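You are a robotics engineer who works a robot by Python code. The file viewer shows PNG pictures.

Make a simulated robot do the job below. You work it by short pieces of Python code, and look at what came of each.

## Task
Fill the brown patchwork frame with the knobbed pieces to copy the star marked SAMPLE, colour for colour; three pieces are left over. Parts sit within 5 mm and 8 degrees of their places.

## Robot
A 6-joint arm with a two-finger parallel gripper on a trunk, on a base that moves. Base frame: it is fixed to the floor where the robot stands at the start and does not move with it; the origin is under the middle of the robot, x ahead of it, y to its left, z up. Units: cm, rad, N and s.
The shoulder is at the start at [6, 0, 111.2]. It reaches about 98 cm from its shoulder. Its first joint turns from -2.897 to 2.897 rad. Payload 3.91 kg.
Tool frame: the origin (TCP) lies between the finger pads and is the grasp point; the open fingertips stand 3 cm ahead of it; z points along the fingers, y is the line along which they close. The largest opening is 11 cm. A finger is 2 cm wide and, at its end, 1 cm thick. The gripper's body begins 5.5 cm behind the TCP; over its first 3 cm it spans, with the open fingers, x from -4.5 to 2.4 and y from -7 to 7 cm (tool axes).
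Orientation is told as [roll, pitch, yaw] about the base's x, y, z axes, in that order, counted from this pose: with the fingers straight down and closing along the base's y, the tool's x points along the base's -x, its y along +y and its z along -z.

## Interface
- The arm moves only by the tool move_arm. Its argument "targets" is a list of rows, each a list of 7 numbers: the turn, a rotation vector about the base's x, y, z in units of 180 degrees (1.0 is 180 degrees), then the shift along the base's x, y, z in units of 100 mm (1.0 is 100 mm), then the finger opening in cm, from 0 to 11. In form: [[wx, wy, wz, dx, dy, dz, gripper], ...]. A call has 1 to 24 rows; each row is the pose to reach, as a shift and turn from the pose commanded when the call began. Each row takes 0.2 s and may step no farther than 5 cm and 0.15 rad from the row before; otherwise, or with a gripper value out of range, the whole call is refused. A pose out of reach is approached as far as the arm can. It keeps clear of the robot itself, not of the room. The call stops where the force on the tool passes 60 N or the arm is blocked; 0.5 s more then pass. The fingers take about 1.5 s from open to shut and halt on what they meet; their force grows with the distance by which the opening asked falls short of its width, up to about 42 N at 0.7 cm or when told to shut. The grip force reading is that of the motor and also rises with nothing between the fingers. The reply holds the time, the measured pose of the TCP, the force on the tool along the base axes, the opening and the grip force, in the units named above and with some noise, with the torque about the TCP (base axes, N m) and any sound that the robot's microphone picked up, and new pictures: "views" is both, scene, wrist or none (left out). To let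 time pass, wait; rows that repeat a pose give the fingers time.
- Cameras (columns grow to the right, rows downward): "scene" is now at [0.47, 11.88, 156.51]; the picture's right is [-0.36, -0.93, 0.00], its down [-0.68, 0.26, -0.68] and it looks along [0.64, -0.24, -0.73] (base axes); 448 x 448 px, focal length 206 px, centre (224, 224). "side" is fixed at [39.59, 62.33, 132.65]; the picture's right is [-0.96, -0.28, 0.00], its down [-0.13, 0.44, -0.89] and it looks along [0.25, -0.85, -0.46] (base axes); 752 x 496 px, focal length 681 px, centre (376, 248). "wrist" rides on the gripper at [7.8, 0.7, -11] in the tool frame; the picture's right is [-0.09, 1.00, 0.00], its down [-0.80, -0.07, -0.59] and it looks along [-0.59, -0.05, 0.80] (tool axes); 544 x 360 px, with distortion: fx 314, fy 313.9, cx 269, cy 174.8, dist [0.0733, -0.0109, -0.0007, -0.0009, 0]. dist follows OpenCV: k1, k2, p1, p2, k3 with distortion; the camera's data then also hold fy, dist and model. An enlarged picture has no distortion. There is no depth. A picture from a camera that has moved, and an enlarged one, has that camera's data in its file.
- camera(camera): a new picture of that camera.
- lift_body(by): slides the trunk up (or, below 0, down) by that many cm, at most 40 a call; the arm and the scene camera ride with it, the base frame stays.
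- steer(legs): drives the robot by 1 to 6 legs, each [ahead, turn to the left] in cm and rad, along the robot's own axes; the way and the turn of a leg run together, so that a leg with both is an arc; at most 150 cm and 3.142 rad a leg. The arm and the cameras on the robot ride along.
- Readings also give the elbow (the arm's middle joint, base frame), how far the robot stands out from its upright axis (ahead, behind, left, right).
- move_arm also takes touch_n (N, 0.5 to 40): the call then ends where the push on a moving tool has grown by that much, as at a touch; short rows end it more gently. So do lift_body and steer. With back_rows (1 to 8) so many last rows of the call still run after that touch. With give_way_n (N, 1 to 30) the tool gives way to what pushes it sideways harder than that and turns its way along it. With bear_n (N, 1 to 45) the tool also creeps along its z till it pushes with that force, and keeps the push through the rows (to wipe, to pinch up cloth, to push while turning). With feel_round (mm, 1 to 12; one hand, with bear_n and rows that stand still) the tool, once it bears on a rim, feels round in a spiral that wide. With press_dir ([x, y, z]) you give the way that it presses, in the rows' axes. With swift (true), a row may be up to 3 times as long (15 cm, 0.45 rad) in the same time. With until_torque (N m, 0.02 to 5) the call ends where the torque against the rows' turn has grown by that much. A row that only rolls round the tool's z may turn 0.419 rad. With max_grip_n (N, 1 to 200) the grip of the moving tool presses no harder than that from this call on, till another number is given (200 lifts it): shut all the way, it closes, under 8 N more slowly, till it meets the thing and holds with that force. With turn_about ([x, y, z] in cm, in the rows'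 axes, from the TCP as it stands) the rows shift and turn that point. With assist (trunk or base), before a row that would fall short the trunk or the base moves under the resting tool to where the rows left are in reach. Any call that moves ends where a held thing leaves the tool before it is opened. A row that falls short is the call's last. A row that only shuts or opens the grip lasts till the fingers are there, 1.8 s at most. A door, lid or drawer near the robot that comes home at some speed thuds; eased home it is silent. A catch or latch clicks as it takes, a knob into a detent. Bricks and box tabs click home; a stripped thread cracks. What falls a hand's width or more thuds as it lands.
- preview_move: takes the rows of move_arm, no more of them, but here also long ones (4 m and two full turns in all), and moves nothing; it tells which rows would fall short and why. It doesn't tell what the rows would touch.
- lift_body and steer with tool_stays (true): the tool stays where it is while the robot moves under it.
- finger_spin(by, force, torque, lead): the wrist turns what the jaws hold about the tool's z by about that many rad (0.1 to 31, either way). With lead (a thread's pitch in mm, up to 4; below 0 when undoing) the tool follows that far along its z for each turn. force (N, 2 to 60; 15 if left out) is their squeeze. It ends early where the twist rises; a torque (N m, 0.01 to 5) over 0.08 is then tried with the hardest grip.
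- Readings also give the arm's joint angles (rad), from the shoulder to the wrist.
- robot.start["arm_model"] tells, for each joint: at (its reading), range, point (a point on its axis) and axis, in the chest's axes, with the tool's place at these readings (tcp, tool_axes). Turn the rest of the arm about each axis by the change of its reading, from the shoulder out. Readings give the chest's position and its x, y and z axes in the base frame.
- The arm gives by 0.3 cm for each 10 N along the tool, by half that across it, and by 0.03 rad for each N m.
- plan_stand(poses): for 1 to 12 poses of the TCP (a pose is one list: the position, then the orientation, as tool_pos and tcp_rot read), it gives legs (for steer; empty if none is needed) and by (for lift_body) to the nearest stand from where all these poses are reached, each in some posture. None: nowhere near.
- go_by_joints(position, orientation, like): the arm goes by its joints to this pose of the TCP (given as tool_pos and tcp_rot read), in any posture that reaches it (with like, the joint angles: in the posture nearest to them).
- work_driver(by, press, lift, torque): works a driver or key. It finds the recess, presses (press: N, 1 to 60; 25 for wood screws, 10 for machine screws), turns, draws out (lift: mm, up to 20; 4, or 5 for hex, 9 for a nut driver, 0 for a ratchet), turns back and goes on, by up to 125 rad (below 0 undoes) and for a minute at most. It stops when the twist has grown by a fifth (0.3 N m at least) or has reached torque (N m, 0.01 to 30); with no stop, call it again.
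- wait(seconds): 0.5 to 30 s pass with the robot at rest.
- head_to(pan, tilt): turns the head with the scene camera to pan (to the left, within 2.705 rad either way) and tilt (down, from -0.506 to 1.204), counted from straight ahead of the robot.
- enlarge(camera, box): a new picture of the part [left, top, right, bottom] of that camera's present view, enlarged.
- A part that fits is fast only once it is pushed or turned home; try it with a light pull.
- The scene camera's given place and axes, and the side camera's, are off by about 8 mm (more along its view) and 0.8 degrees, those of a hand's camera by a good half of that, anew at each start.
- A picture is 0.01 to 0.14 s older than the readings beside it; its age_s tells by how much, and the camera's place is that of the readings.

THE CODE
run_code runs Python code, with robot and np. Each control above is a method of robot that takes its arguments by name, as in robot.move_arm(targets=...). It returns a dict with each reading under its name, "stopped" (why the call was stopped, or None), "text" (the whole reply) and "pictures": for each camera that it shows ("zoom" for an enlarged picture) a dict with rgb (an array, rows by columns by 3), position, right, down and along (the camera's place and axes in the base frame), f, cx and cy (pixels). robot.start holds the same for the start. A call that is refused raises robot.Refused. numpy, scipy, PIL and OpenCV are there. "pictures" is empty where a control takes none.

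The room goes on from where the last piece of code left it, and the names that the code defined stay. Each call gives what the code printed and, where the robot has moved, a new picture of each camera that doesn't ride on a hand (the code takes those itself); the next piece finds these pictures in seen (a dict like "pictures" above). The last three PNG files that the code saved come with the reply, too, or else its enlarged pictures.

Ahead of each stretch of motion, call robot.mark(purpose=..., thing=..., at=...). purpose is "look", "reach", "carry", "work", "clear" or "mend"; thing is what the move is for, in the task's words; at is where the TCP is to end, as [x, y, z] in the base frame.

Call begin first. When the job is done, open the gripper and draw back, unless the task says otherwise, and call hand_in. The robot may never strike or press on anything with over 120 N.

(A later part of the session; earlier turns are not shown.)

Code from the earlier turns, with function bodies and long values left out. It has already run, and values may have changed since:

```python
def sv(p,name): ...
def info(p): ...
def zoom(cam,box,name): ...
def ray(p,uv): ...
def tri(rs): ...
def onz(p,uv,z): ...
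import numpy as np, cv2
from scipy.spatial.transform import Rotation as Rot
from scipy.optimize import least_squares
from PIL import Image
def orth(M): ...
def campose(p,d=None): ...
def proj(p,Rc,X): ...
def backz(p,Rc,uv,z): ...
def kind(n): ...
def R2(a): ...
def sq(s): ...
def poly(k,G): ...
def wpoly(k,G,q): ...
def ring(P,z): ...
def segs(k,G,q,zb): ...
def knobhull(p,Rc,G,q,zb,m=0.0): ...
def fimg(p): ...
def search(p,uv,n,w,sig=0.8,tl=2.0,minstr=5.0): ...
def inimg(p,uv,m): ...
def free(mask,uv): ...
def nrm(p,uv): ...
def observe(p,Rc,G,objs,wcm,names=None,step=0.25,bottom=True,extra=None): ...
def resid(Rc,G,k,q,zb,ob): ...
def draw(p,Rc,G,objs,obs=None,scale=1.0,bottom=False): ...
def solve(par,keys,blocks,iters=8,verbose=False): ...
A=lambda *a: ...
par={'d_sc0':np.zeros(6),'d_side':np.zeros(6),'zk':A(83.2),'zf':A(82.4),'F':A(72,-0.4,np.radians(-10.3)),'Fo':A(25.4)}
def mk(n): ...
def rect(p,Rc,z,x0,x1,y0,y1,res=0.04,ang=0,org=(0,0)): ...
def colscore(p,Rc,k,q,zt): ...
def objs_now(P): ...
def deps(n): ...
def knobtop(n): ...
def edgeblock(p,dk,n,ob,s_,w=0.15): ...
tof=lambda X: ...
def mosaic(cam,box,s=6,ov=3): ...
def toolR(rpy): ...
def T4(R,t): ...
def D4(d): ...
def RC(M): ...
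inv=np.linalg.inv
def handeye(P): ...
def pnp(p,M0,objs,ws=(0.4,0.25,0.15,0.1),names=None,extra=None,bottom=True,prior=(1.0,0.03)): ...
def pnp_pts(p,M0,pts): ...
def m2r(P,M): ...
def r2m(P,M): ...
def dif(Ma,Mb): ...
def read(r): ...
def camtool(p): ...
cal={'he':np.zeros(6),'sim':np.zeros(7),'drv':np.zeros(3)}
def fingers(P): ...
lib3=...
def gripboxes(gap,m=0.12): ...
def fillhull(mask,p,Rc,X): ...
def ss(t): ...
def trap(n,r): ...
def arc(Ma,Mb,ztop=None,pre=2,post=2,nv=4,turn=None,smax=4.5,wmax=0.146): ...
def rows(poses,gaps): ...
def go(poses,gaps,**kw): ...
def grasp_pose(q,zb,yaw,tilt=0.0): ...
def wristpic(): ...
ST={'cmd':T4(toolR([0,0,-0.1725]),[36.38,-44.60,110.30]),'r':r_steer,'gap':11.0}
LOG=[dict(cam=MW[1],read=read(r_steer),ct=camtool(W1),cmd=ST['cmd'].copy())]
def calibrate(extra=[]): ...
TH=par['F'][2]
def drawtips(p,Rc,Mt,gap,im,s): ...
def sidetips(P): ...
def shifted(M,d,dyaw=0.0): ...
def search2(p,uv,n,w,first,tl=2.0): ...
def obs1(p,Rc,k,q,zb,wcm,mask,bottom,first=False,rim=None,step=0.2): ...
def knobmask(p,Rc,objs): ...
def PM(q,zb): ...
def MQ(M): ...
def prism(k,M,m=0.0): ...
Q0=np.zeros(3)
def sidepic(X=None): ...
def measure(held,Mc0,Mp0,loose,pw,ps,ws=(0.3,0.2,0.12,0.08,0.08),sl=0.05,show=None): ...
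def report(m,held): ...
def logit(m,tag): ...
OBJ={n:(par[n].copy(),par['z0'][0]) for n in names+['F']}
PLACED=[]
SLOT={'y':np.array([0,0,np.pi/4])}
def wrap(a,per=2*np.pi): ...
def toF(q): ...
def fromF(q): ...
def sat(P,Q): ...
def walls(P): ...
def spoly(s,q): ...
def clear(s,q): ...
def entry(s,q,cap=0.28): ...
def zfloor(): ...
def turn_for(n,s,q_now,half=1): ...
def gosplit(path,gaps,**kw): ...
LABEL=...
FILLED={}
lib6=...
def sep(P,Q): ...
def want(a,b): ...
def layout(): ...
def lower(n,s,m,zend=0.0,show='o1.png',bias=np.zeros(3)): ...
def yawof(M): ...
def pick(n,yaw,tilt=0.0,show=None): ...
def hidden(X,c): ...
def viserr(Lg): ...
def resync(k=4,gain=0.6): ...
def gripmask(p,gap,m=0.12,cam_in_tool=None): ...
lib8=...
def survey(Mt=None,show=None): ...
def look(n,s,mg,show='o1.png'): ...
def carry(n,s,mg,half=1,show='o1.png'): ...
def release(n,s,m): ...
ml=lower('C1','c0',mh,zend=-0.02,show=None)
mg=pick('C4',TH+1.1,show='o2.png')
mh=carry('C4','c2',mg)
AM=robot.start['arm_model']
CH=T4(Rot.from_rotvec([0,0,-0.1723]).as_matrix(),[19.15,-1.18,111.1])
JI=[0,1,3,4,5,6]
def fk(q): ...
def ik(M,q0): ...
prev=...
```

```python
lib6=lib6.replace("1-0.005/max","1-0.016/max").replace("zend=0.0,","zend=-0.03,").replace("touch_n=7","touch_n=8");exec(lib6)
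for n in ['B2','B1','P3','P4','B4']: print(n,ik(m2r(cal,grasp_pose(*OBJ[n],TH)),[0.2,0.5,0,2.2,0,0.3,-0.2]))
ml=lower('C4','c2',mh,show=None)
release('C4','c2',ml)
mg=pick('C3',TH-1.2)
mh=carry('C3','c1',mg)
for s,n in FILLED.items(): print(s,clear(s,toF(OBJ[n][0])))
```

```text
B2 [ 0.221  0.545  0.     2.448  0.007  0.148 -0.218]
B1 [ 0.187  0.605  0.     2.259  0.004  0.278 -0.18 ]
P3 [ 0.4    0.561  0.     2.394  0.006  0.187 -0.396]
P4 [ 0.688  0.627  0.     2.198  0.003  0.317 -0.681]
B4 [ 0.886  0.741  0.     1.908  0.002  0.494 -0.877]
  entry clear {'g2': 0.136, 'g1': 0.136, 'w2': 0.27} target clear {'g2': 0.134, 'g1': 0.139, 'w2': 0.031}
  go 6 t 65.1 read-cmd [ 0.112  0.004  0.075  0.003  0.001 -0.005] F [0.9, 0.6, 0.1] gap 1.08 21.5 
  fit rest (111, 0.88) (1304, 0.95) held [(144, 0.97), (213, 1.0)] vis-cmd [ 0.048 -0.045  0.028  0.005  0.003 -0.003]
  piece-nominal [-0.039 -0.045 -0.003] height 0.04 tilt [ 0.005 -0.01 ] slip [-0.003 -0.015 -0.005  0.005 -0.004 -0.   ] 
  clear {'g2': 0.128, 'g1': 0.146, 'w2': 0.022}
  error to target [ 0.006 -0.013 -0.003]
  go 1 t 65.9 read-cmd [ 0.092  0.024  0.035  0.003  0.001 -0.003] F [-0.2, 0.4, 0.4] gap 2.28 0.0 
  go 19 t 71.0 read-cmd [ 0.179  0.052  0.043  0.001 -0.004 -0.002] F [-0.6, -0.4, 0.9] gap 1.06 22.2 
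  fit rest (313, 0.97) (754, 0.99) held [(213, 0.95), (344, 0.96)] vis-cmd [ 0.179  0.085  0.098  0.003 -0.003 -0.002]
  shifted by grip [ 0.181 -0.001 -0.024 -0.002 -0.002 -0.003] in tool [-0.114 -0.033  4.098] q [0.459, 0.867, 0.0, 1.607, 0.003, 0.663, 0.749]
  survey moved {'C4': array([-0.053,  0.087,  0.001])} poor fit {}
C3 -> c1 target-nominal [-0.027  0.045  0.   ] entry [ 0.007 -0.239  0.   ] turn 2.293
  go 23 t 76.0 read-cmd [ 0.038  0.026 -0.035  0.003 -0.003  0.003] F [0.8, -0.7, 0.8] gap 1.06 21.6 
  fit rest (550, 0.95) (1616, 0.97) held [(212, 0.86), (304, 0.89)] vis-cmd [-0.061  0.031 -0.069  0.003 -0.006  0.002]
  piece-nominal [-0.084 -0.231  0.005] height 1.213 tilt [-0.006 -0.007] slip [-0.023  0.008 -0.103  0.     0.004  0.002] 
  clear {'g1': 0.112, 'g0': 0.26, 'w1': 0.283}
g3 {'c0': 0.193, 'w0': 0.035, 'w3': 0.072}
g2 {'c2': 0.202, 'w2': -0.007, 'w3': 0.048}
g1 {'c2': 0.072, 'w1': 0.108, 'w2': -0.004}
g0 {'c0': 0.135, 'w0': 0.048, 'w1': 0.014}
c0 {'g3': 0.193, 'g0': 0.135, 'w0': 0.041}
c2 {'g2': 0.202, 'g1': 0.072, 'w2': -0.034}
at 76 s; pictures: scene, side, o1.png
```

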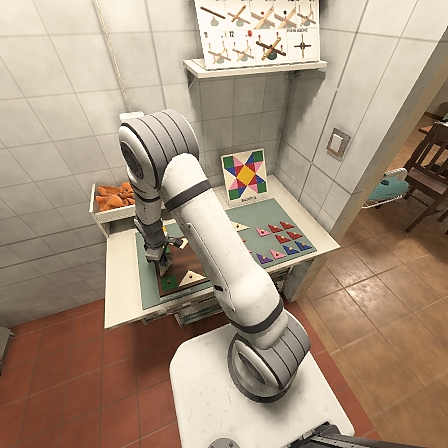

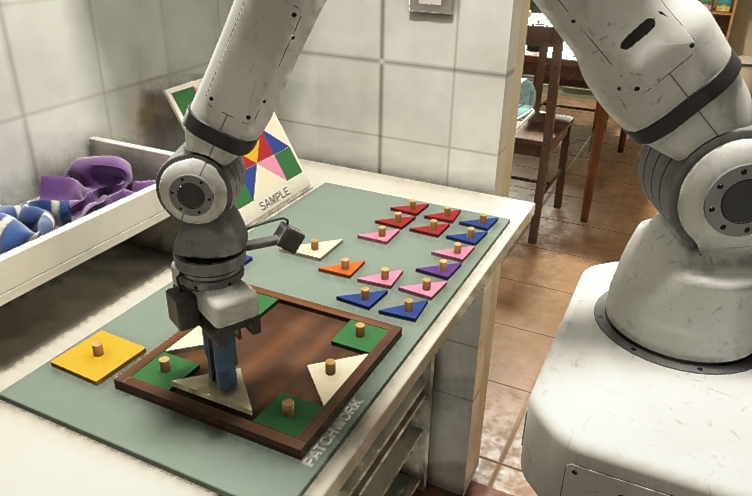

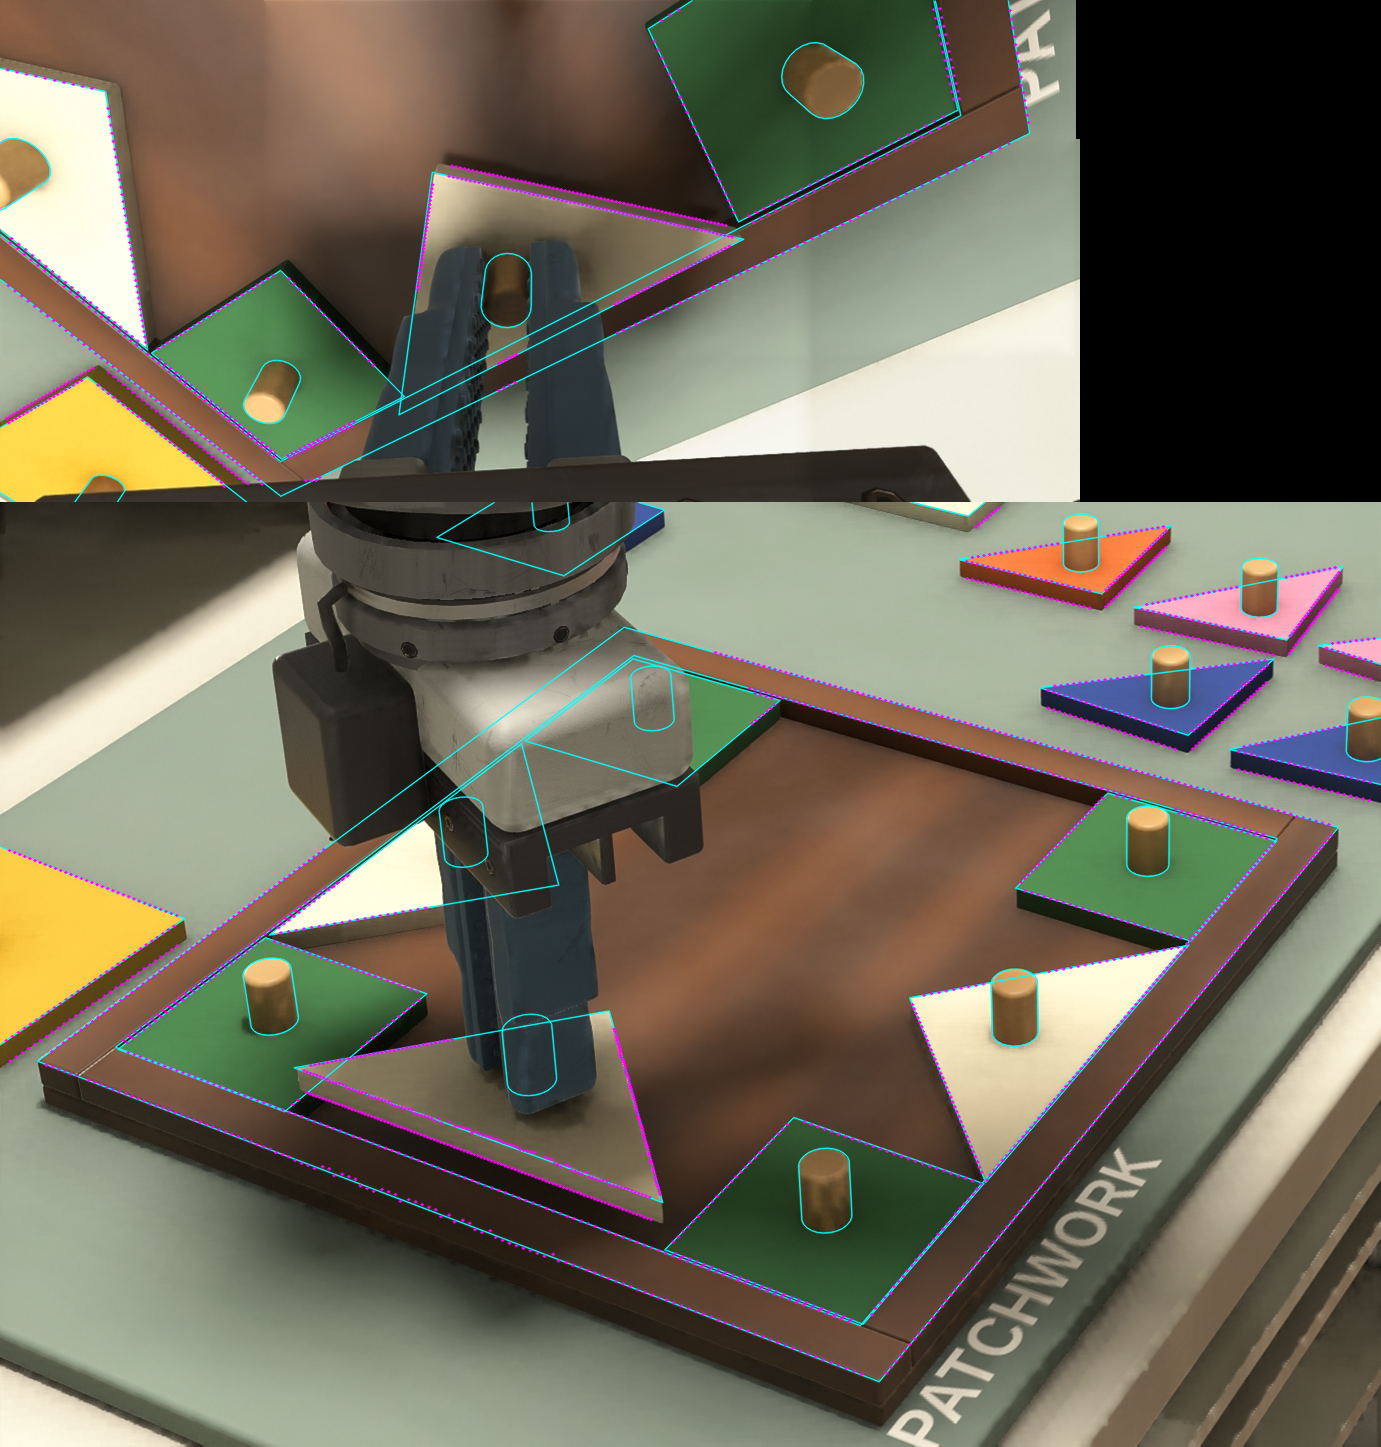

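```python
par['T']=A(7.65,3.165)
LOG.pop();mh=look('C3','c1',mh,None)
ml=lower('C3','c1',mh,show=None)
release('C3','c1',ml)
mg=pick('C2',TH+0.7)
def scenepic():
    p=mosaic('scene',[142,218,262,305],s=6);p['sig']=0.8;p['minstr']=4;return p
SC1=scenepic();SD1=sidepic();Mt1=mg['cam']@inv(handeye(cal));sv(SC1,'o2.png')
mh=carry('C2','c3',mg)
for s,n in FILLED.items(): print(s,clear(s,toF(OBJ[n][0])))
```

```text
fit rest (549, 0.95) (1615, 0.97) held [(214, 1.0), (305, 0.89)] vis-cmd [-0.059  0.037 -0.072  0.002 -0.006  0.001]
  piece-nominal [-0.104 -0.209  0.004] height 1.218 tilt [-0.006 -0.006] slip [ 0.027  0.008 -0.004 -0.    -0.001 -0.001] 
  clear {'g1': 0.119, 'g0': 0.307, 'w1': 0.287}
  entry clear {'g1': 0.213, 'g0': 0.213, 'w1': 0.271} target clear {'g1': 0.208, 'g0': 0.22, 'w1': 0.033}
  go 6 t 77.6 read-cmd [ 0.063  0.006  0.003  0.003 -0.004 -0.001] F [0.5, -0.6, -0.2] gap 1.06 23.1 
  fit rest (486, 0.97) (1551, 0.97) held [(214, 1.0), (179, 0.98)] vis-cmd [ 0.005  0.013  0.019  0.003 -0.007 -0.003]
  piece-nominal [ 0.041  0.061 -0.005] height 0.058 tilt [-0.008 -0.006] slip [ 0.002  0.     0.001  0.    -0.001  0.   ] 
  clear {'g1': 0.283, 'g0': 0.142, 'w1': 0.013}
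  error to target [ 0.067 -0.007 -0.005]
  go 1 t 78.4 read-cmd [ 0.053  0.026 -0.037  0.003 -0.004 -0.001] F [0.5, -0.1, 0.1] gap 2.28 0.0 
  go 19 t 83.5 read-cmd [-0.057  0.108  0.134 -0.002  0.004 -0.002] F [0.3, -0.1, 1.2] gap 1.09 22.1 
  fit rest (107, 1.0) (680, 0.99) held [(214, 1.0), (354, 0.84)] vis-cmd [-0.005  0.043  0.008 -0.005  0.006 -0.002]
  shifted by grip [ 0.021  0.034 -0.016 -0.002 -0.002 -0.   ] in tool [-0.064 -0.017  4.   ] q [0.316, 0.815, 0.0, 1.731, -0.003, 0.599, -1.002]
  survey moved {'C3': array([-0.039,  0.029, -0.   ])} poor fit {}
C2 -> c3 target-nominal [-0.009 -0.068  0.   ] entry [-0.012  0.237  0.   ] turn -0.793
  go 13 t 86.4 read-cmd [ 0.102 -0.077 -0.08   0.001  0.007  0.004] F [-0.1, -0.2, -0.3] gap 1.09 22.2 
  fit rest (353, 0.98) (1983, 0.98) held [(213, 1.0), (331, 0.99)] vis-cmd [ 0.051  0.002 -0.003  0.     0.005  0.004]
  piece-nominal [-0.028  0.191  0.005] height 1.245 tilt [-0.     0.001] slip [ 0.006  0.015 -0.056  0.004  0.001  0.002] 
  clear {'g3': 0.221, 'g2': 0.234, 'w3': 0.262}
g3 {'c0': 0.211, 'w0': 0.035, 'w3': 0.07}
g2 {'c2': 0.231, 'w2': -0.007, 'w3': 0.045}
g1 {'c2': 0.097, 'c1': 0.262, 'w1': 0.111, 'w2': -0.004}
g0 {'c0': 0.17, 'c1': 0.185, 'w0': 0.048, 'w1': 0.017}
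c0 {'g3': 0.211, 'g0': 0.17, 'w0': 0.054}
c2 {'g2': 0.231, 'g1': 0.097, 'w2': -0.008}
c1 {'g1': 0.262, 'g0': 0.185, 'w1': -0.004}
at 86 s; pictures: scene, side, o2.png, o1.png
```

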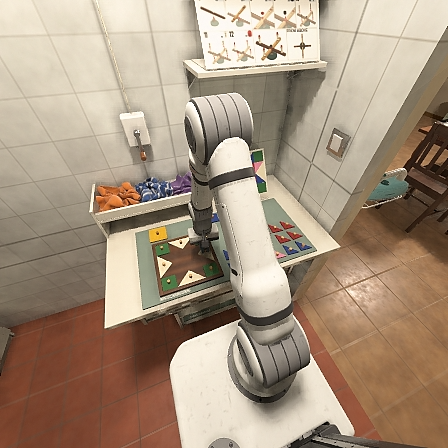

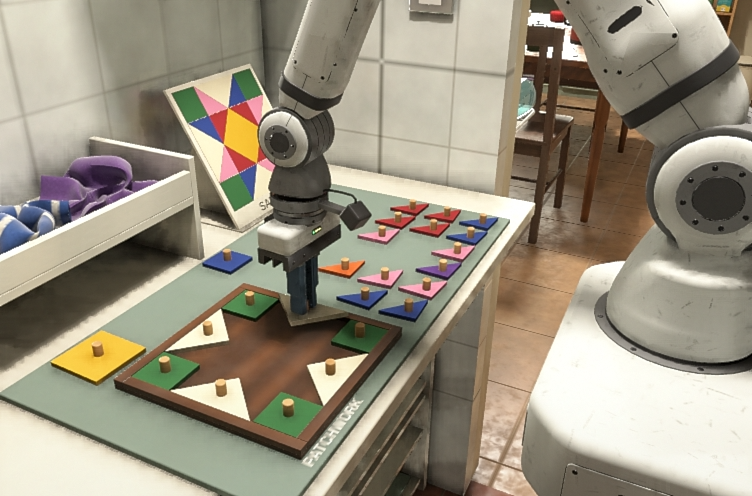

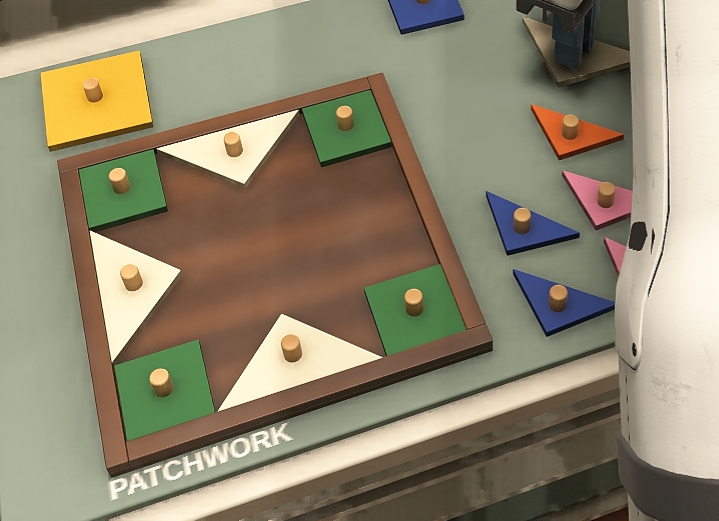

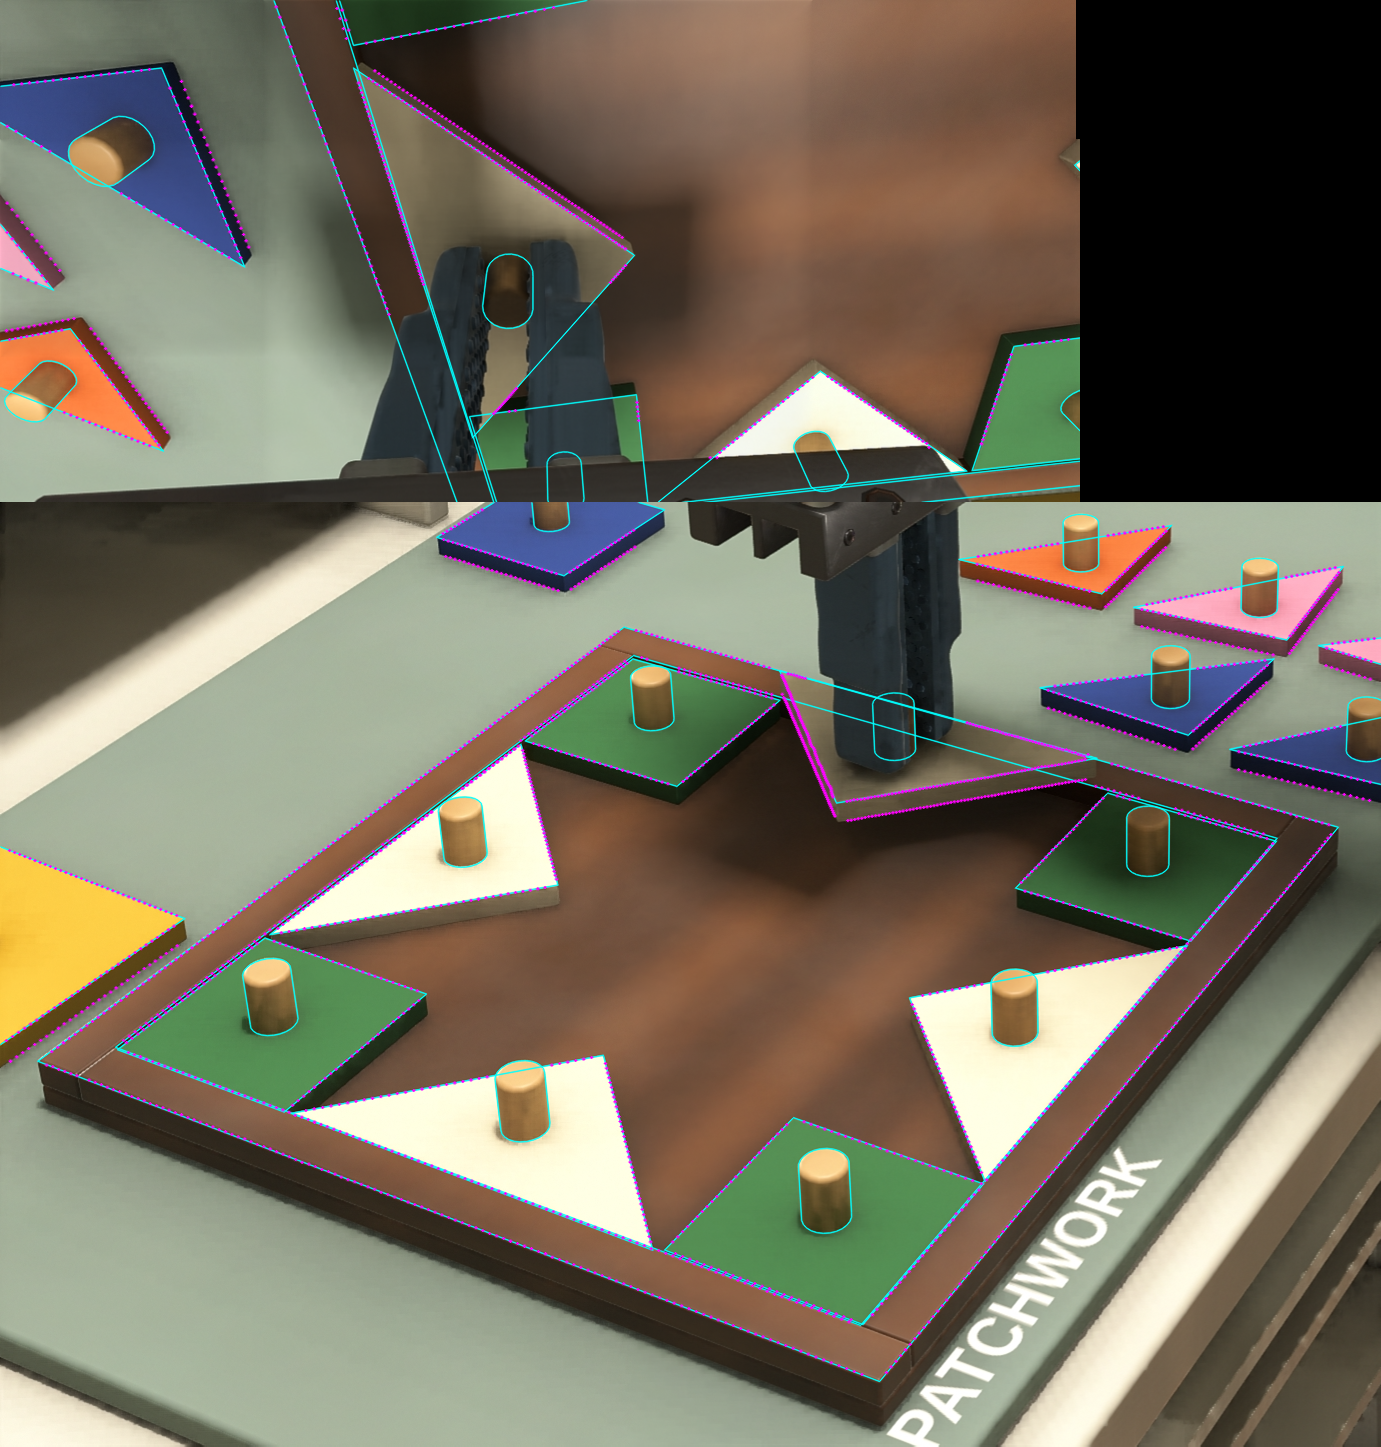

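```python
src=lib3[lib3.index('def arc('):lib3.index('def rows(')].replace("wmax=0.146):","wmax=0.146,ramp=3.0):").replace("trap(n,3.0 if","trap(n,ramp if");exec(src)
lib8=lib8.replace("A(0,0,5.0*ss(t)))","A(0,0,5.0*ss(t)),0.08*np.sign(d)*(t==1))").replace("wmax=0.1495)","wmax=0.149,ramp=2.0)");exec(lib8)
ml=lower('C2','c3',mh,show=None)
release('C2','c3',ml)
mg=pick('B1',TH)
mh=carry('B1','b3',mg)
```

```text
entry clear {'g3': 0.227, 'g2': 0.228, 'w3': 0.27} target clear {'g3': 0.216, 'g2': 0.239, 'w3': 0.033}
  go 6 t 87.8 read-cmd [-0.041  0.031  0.025 -0.001  0.003  0.003] F [0.2, -0.2, 0.2] gap 1.09 22.2 
  fit rest (312, 0.98) (2002, 0.98) held [(208, 1.0), (328, 0.99)] vis-cmd [0.019 0.018 0.066 0.    0.005 0.001]
  piece-nominal [-0.04  -0.058 -0.004] height 0.044 tilt [0.    0.001] slip [ 0.001  0.004 -0.005  0.001 -0.001  0.   ] 
  clear {'g3': 0.257, 'g2': 0.199, 'w3': 0.021}
  error to target [-0.031  0.011 -0.004]
  go 1 t 88.6 read-cmd [-0.071  0.051 -0.005 -0.001  0.003  0.003] F [0.1, 0.2, -0.1] gap 2.26 0.0 
  go 11 t 92.2 read-cmd [-0.025 -0.001 -0.081  0.     0.001 -0.   ] F [-0.9, 0.1, 0.8] gap 1.06 22.3 
  fit rest (460, 0.91) (855, 0.96) held [(122, 1.0), (197, 0.99)] vis-cmd [ 0.078 -0.037 -0.193 -0.006  0.001 -0.003]
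  shifted by grip [ 0.017  0.004  0.     0.002 -0.006  0.007] in tool [0.053 0.05  3.782] q [0.187, 0.609, 0.0, 2.255, -0.003, 0.278, -0.173]
  survey moved {'C2': array([-0.081,  0.064,  0.   ])} poor fit {}
B1 -> b3 target-nominal [-0.139  0.015  0.   ] entry [0.181 0.446 0.   ] turn 0.062
  go 8 t 94.3 read-cmd [-0.035  0.046  0.067 -0.001 -0.002 -0.003] F [1.0, 1.0, -0.1] gap 1.06 22.8 
  fit rest (445, 0.99) (1921, 0.97) held [(122, 1.0), (195, 0.88)] vis-cmd [-0.029  0.016 -0.024 -0.002 -0.002 -0.003]
  piece-nominal [ 0.04   0.452 -0.002] height 1.102 tilt [-0.009 -0.007] slip [-0.014 -0.012  0.075 -0.    -0.001  0.002] 
  clear {'g2': 0.245, 'c3': 0.258, 'w3': 0.614}
at 94 s; pictures: scene, side, o1.png
```

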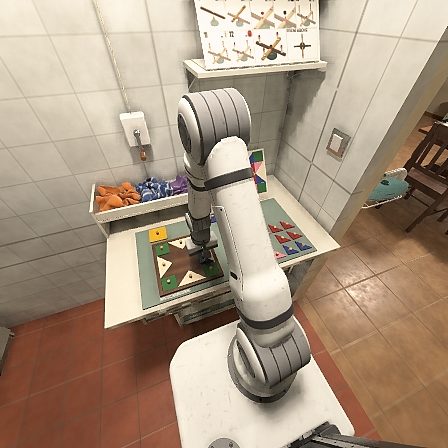

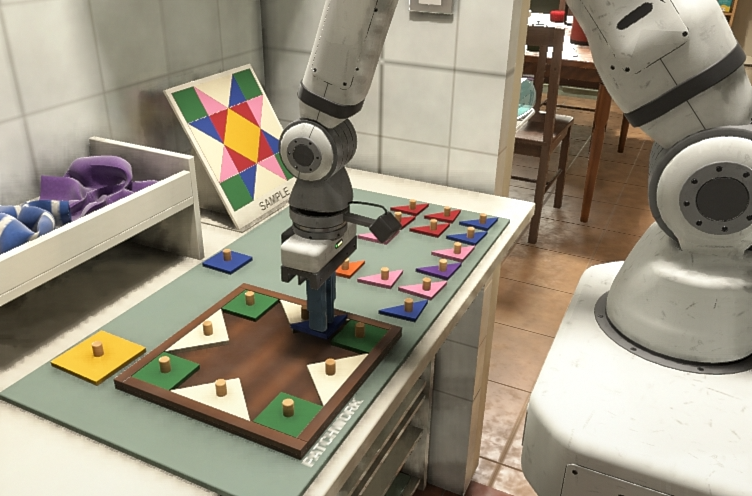

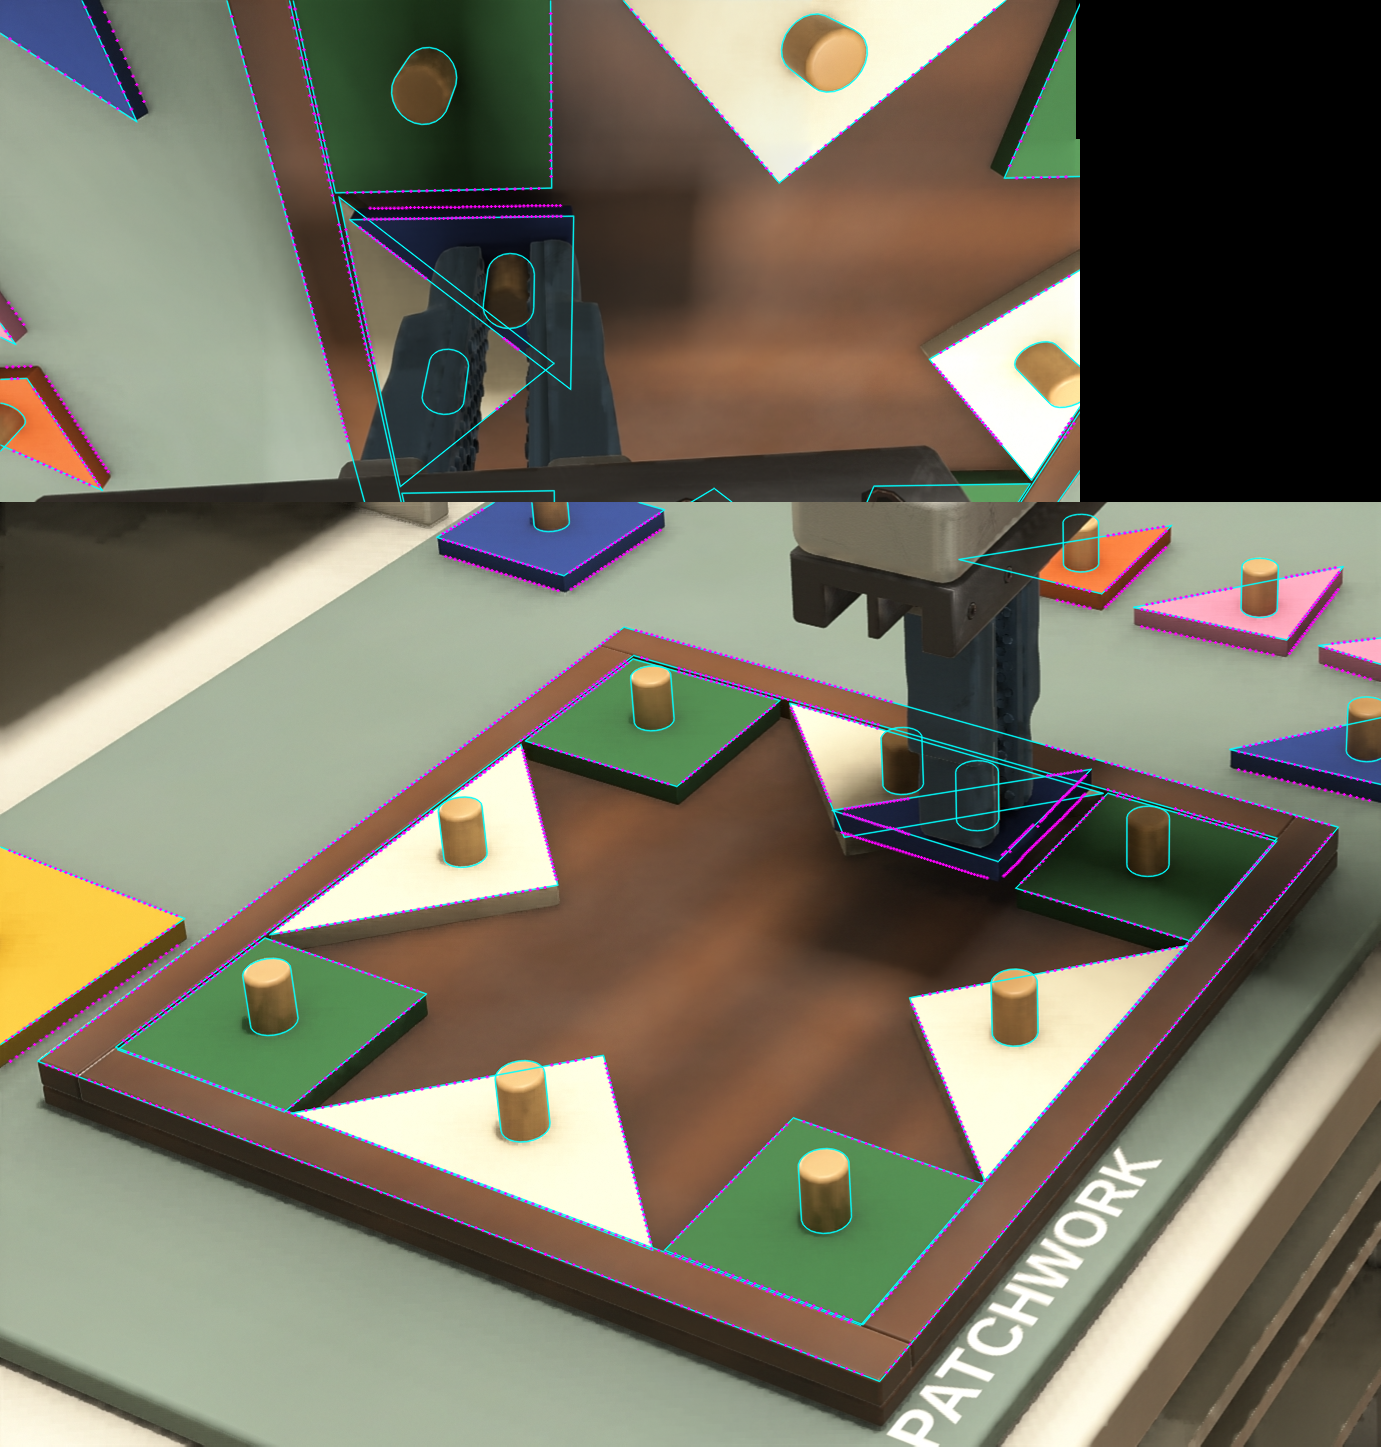

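```python
def twoview(pc,ps,placed,full=False,skip=(),show=None,Mt=None):
    """laid pieces with free height (and tilt) from the scene and side cameras"""
    objs={n:v for n,v in OBJ.items() if n not in skip and (n in placed or n not in PLACED)}
    Ms0=T4(*campose(ps,par['d_side']))
    if 'MSC' not in globals(): 
        globals()['MSC']=pnp(pc,pnp_pts(pc,T4(*campose(pc,par['d_sc0'])),{'Y':(92,84),'O':(570,120),'B1':(522,214),'B2':(558,291),'P2':(607,187)}),{n:objs[n] for n in ['F','Y','O','B1','B2','BS']},ws=(0.4,0.25,0.15,0.1),bottom=False)[0]
    Q={'c':np.zeros(6),'s':np.zeros(2)};Q.update({n:np.zeros(6) for n in placed})
    cams={'c':lambda Q:MSC@D4(Q['c']),'s':lambda Q:Ms0@D4(np.r_[0,0,0,Q['s'],0])};zr=zfloor()+par['Fh'][0]
    pose=lambda Q,n:PM(*objs[n])@D4(Q[n]) if n in placed else PM(*objs[n])
    for w in (0.15,0.12,0.08):
        bl=[(['c'],lambda Q:Q['c']/np.repeat([0.3,0.005],3),0),(['s'],lambda Q:Q['s']/6e-5,0)]+[([n],lambda Q,n=n:Q[n]/A(.3,.3,.3,*([0.03,0.03] if full else [1e-3,1e-3]),.05),0) for n in placed];ims=[]
        for ck,p in (('c',pc),('s',ps)):
            M=cams[ck](Q);mask=p['mask']|knobmask(p,RC(M),objs);OBS={}
            if Mt is not None: mask|=gripmask(p,ST['r']['finger_gap'],0.2,inv(Mt)@M)
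            kn=observe(p,RC(M),par,{n:(MQ(pose(Q,n)),pose(Q,n)[2,3]) for n in objs},w,names=placed,bottom=False)
            for n in objs:
                ins=n in placed;Mp=pose(Q,n)
                o=obs1(p,RC(M),kind(n),MQ(Mp) if ins else objs[n][0],Mp[2,3],w,mask,not ins and n!='F',first=ins and ck=='s',rim=(OBJ['F'][0],zr) if ins else None,step=0.15)
                if o is None: continue
                if n in kn: o=o[:2]+kn[n][2:]
                OBS[n]=o;bl.append(([ck,n],lambda Q,o=o,n=n,ck=ck:resid(RC(inv(pose(Q,n))@cams[ck](Q)),par,kind(n),Q0,0.,o)/(0.025 if ck=='c' else 0.015),0.2))
            ims.append(draw(p,RC(M),par,{},OBS,1381/p['rgb'].shape[1]))
        solve(Q,['c','s']+list(placed),bl,iters=4)
    if show: Image.fromarray(np.vstack([i[:,:1378] for i in ims])).save(show)
    return {n:pose(Q,n) for n in placed}
res=twoview(SC1,SD1,PLACED[:7],skip=['C2','P3','V','P4','B3','B4','R1','R2','R3','R4','P1'],show='o1.png')
for n,M in res.items(): print(n,toF(MQ(M))[:2]-toF(OBJ[n][0])[:2],round(M[2,3]-zfloor(),3))
```

```text
G4 [ 0.002 -0.011] -0.006
G3 [ 0.013 -0.024] -0.016
G2 [ 0.01  -0.013] -0.013
G1 [-0.02   0.012] 0.017
C1 [ 0.015 -0.022] -0.015
C4 [ 0.007 -0.017] -0.014
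C3 [ 0.023 -0.032] -0.032
at 94 s; pictures: o1.png
```

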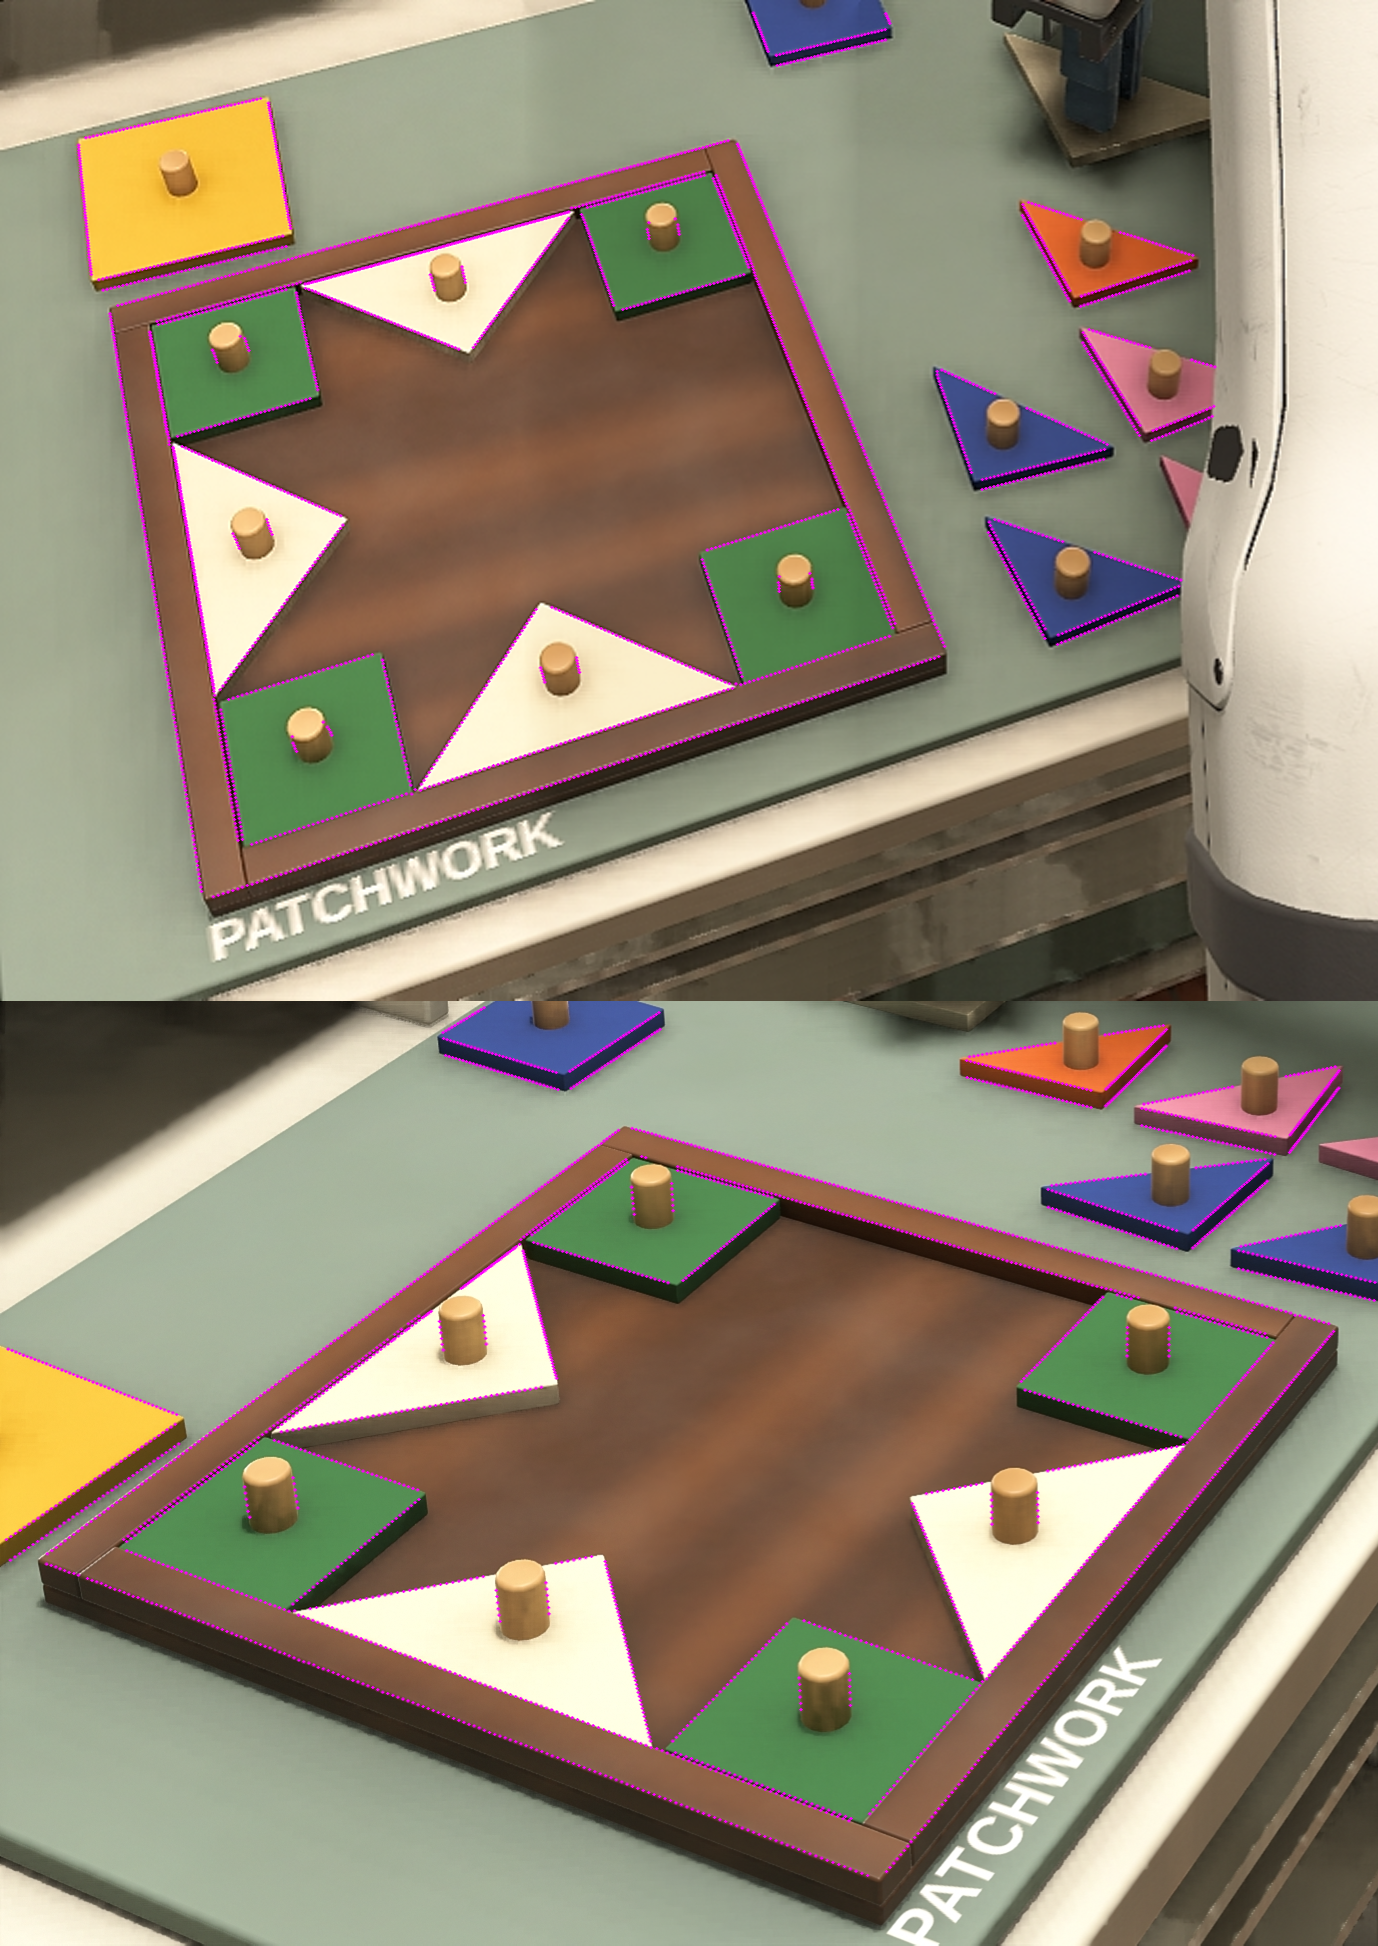

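```python
dz=0.013;par['Fb']=par['Fb']-dz;par['Fh']=par['Fh']+dz
for n in PLACED: OBJ[n]=(OBJ[n][0]+A(0.008,-0.016,0),zfloor())
def grasp_pose(q,zb,yaw,tilt=0.0):
    R=toolR([0,-tilt,yaw]); g=np.r_[q[:2],zb+par['th'][0]+0.95+0.7*abs(tilt)]
    return T4(R,g-2.4*R[:,2])
def state(last=3):
    for s,n in list(FILLED.items())[-last:]:
        d=toF(OBJ[n][0])-SLOT[s];d[2]=np.degrees(wrap(d[2],np.pi/2 if kind(n) in 'sS' else 2*np.pi));print(s,n,d,{k:v for k,v in clear(s,toF(OBJ[n][0])).items() if v<0.4})
ml=lower('B1','b3',mh,show='o2.png')
release('B1','b3',ml)
mg=pick('P2',TH)
mh=carry('P2','p0',mg);state()
```

```text
entry clear {'g2': 0.255, 'c3': 0.255, 'w3': 0.606} target clear {'g2': 0.073, 'c3': 0.066, 'w3': 0.16}
  go 6 t 95.8 read-cmd [-0.12   0.091 -0.058 -0.001  0.    -0.005] F [-0.8, 0.6, 0.7] gap 1.08 22.9 
  fit rest (349, 0.96) (1856, 0.97) held [(76, 1.0), (147, 0.91)] vis-cmd [-0.025 -0.017  0.01  -0.003 -0.003 -0.005]
  piece-nominal [-0.079 -0.135 -0.001] height -0.049 tilt [-0.008  0.002] slip [-0.098  0.     0.065 -0.001 -0.006 -0.006] 
  clear {'g2': 0.121, 'c3': -0.062, 'w3': 0.026}
  error to target [ 0.05  -0.135 -0.001]
  go 1 t 96.3 read-cmd [-0.065 -0.011 -0.048 -0.001 -0.002 -0.005] F [-0.8, -1.0, 0.3] gap 1.09 22.9 
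  go 1 t 96.8 read-cmd [-0.055 -0.011 -0.078 -0.    -0.004  0.006] F [0.5, -0.2, -0.7] gap 2.27 0.1 
  go 14 t 100.9 read-cmd [-0.071 -0.03  -0.134 -0.002  0.003  0.003] F [-0.3, -0.2, 0.6] gap 1.05 22.3 
  fit rest (317, 1.0) (995, 0.97) held [(120, 0.99), (194, 0.95)] vis-cmd [ 0.009  0.014 -0.153 -0.003  0.001  0.002]
  shifted by grip [ 0.001  0.032  0.017  0.003 -0.005  0.005] in tool [-0.005  0.026  3.856] q [0.34, 0.625, 0.0, 2.21, 0.0, 0.307, -0.333]
  survey moved {'B1': array([-0.005,  0.065,  0.006])} poor fit {}
P2 -> p0 target-nominal [0.074 0.076 0.   ] entry [-0.408 -0.154  0.   ] turn -0.079
  go 14 t 104.1 read-cmd [-0.281  0.048 -0.022  0.001 -0.004  0.005] F [0.3, 0.4, -0.4] gap 1.05 22.3 
  fit rest (645, 0.99) (1750, 0.98) held [(120, 1.0), (194, 0.93)] vis-cmd [-0.2    0.022 -0.037  0.002 -0.004  0.003]
  piece-nominal [-0.525 -0.074 -0.001] height 1.156 tilt [-0.01  -0.006] slip [ 0.008  0.001  0.019 -0.    -0.001  0.   ] 
  clear {'g0': 0.253, 'c0': 0.392, 'w0': 0.683}
c1 C3 [ 0.008  0.07  -0.286] {'g1': 0.263, 'g0': 0.188, 'w1': 0.004}
c3 C2 [-0.115 -0.028 -0.217] {'g3': 0.344, 'g2': 0.128, 'b3': 0.114, 'w3': 0.052}
b3 B1 [-0.144  0.065  0.295] {'g2': 0.06, 'c3': 0.114, 'w3': 0.216}
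at 104 s; pictures: scene, side, o2.png, o1.png
```

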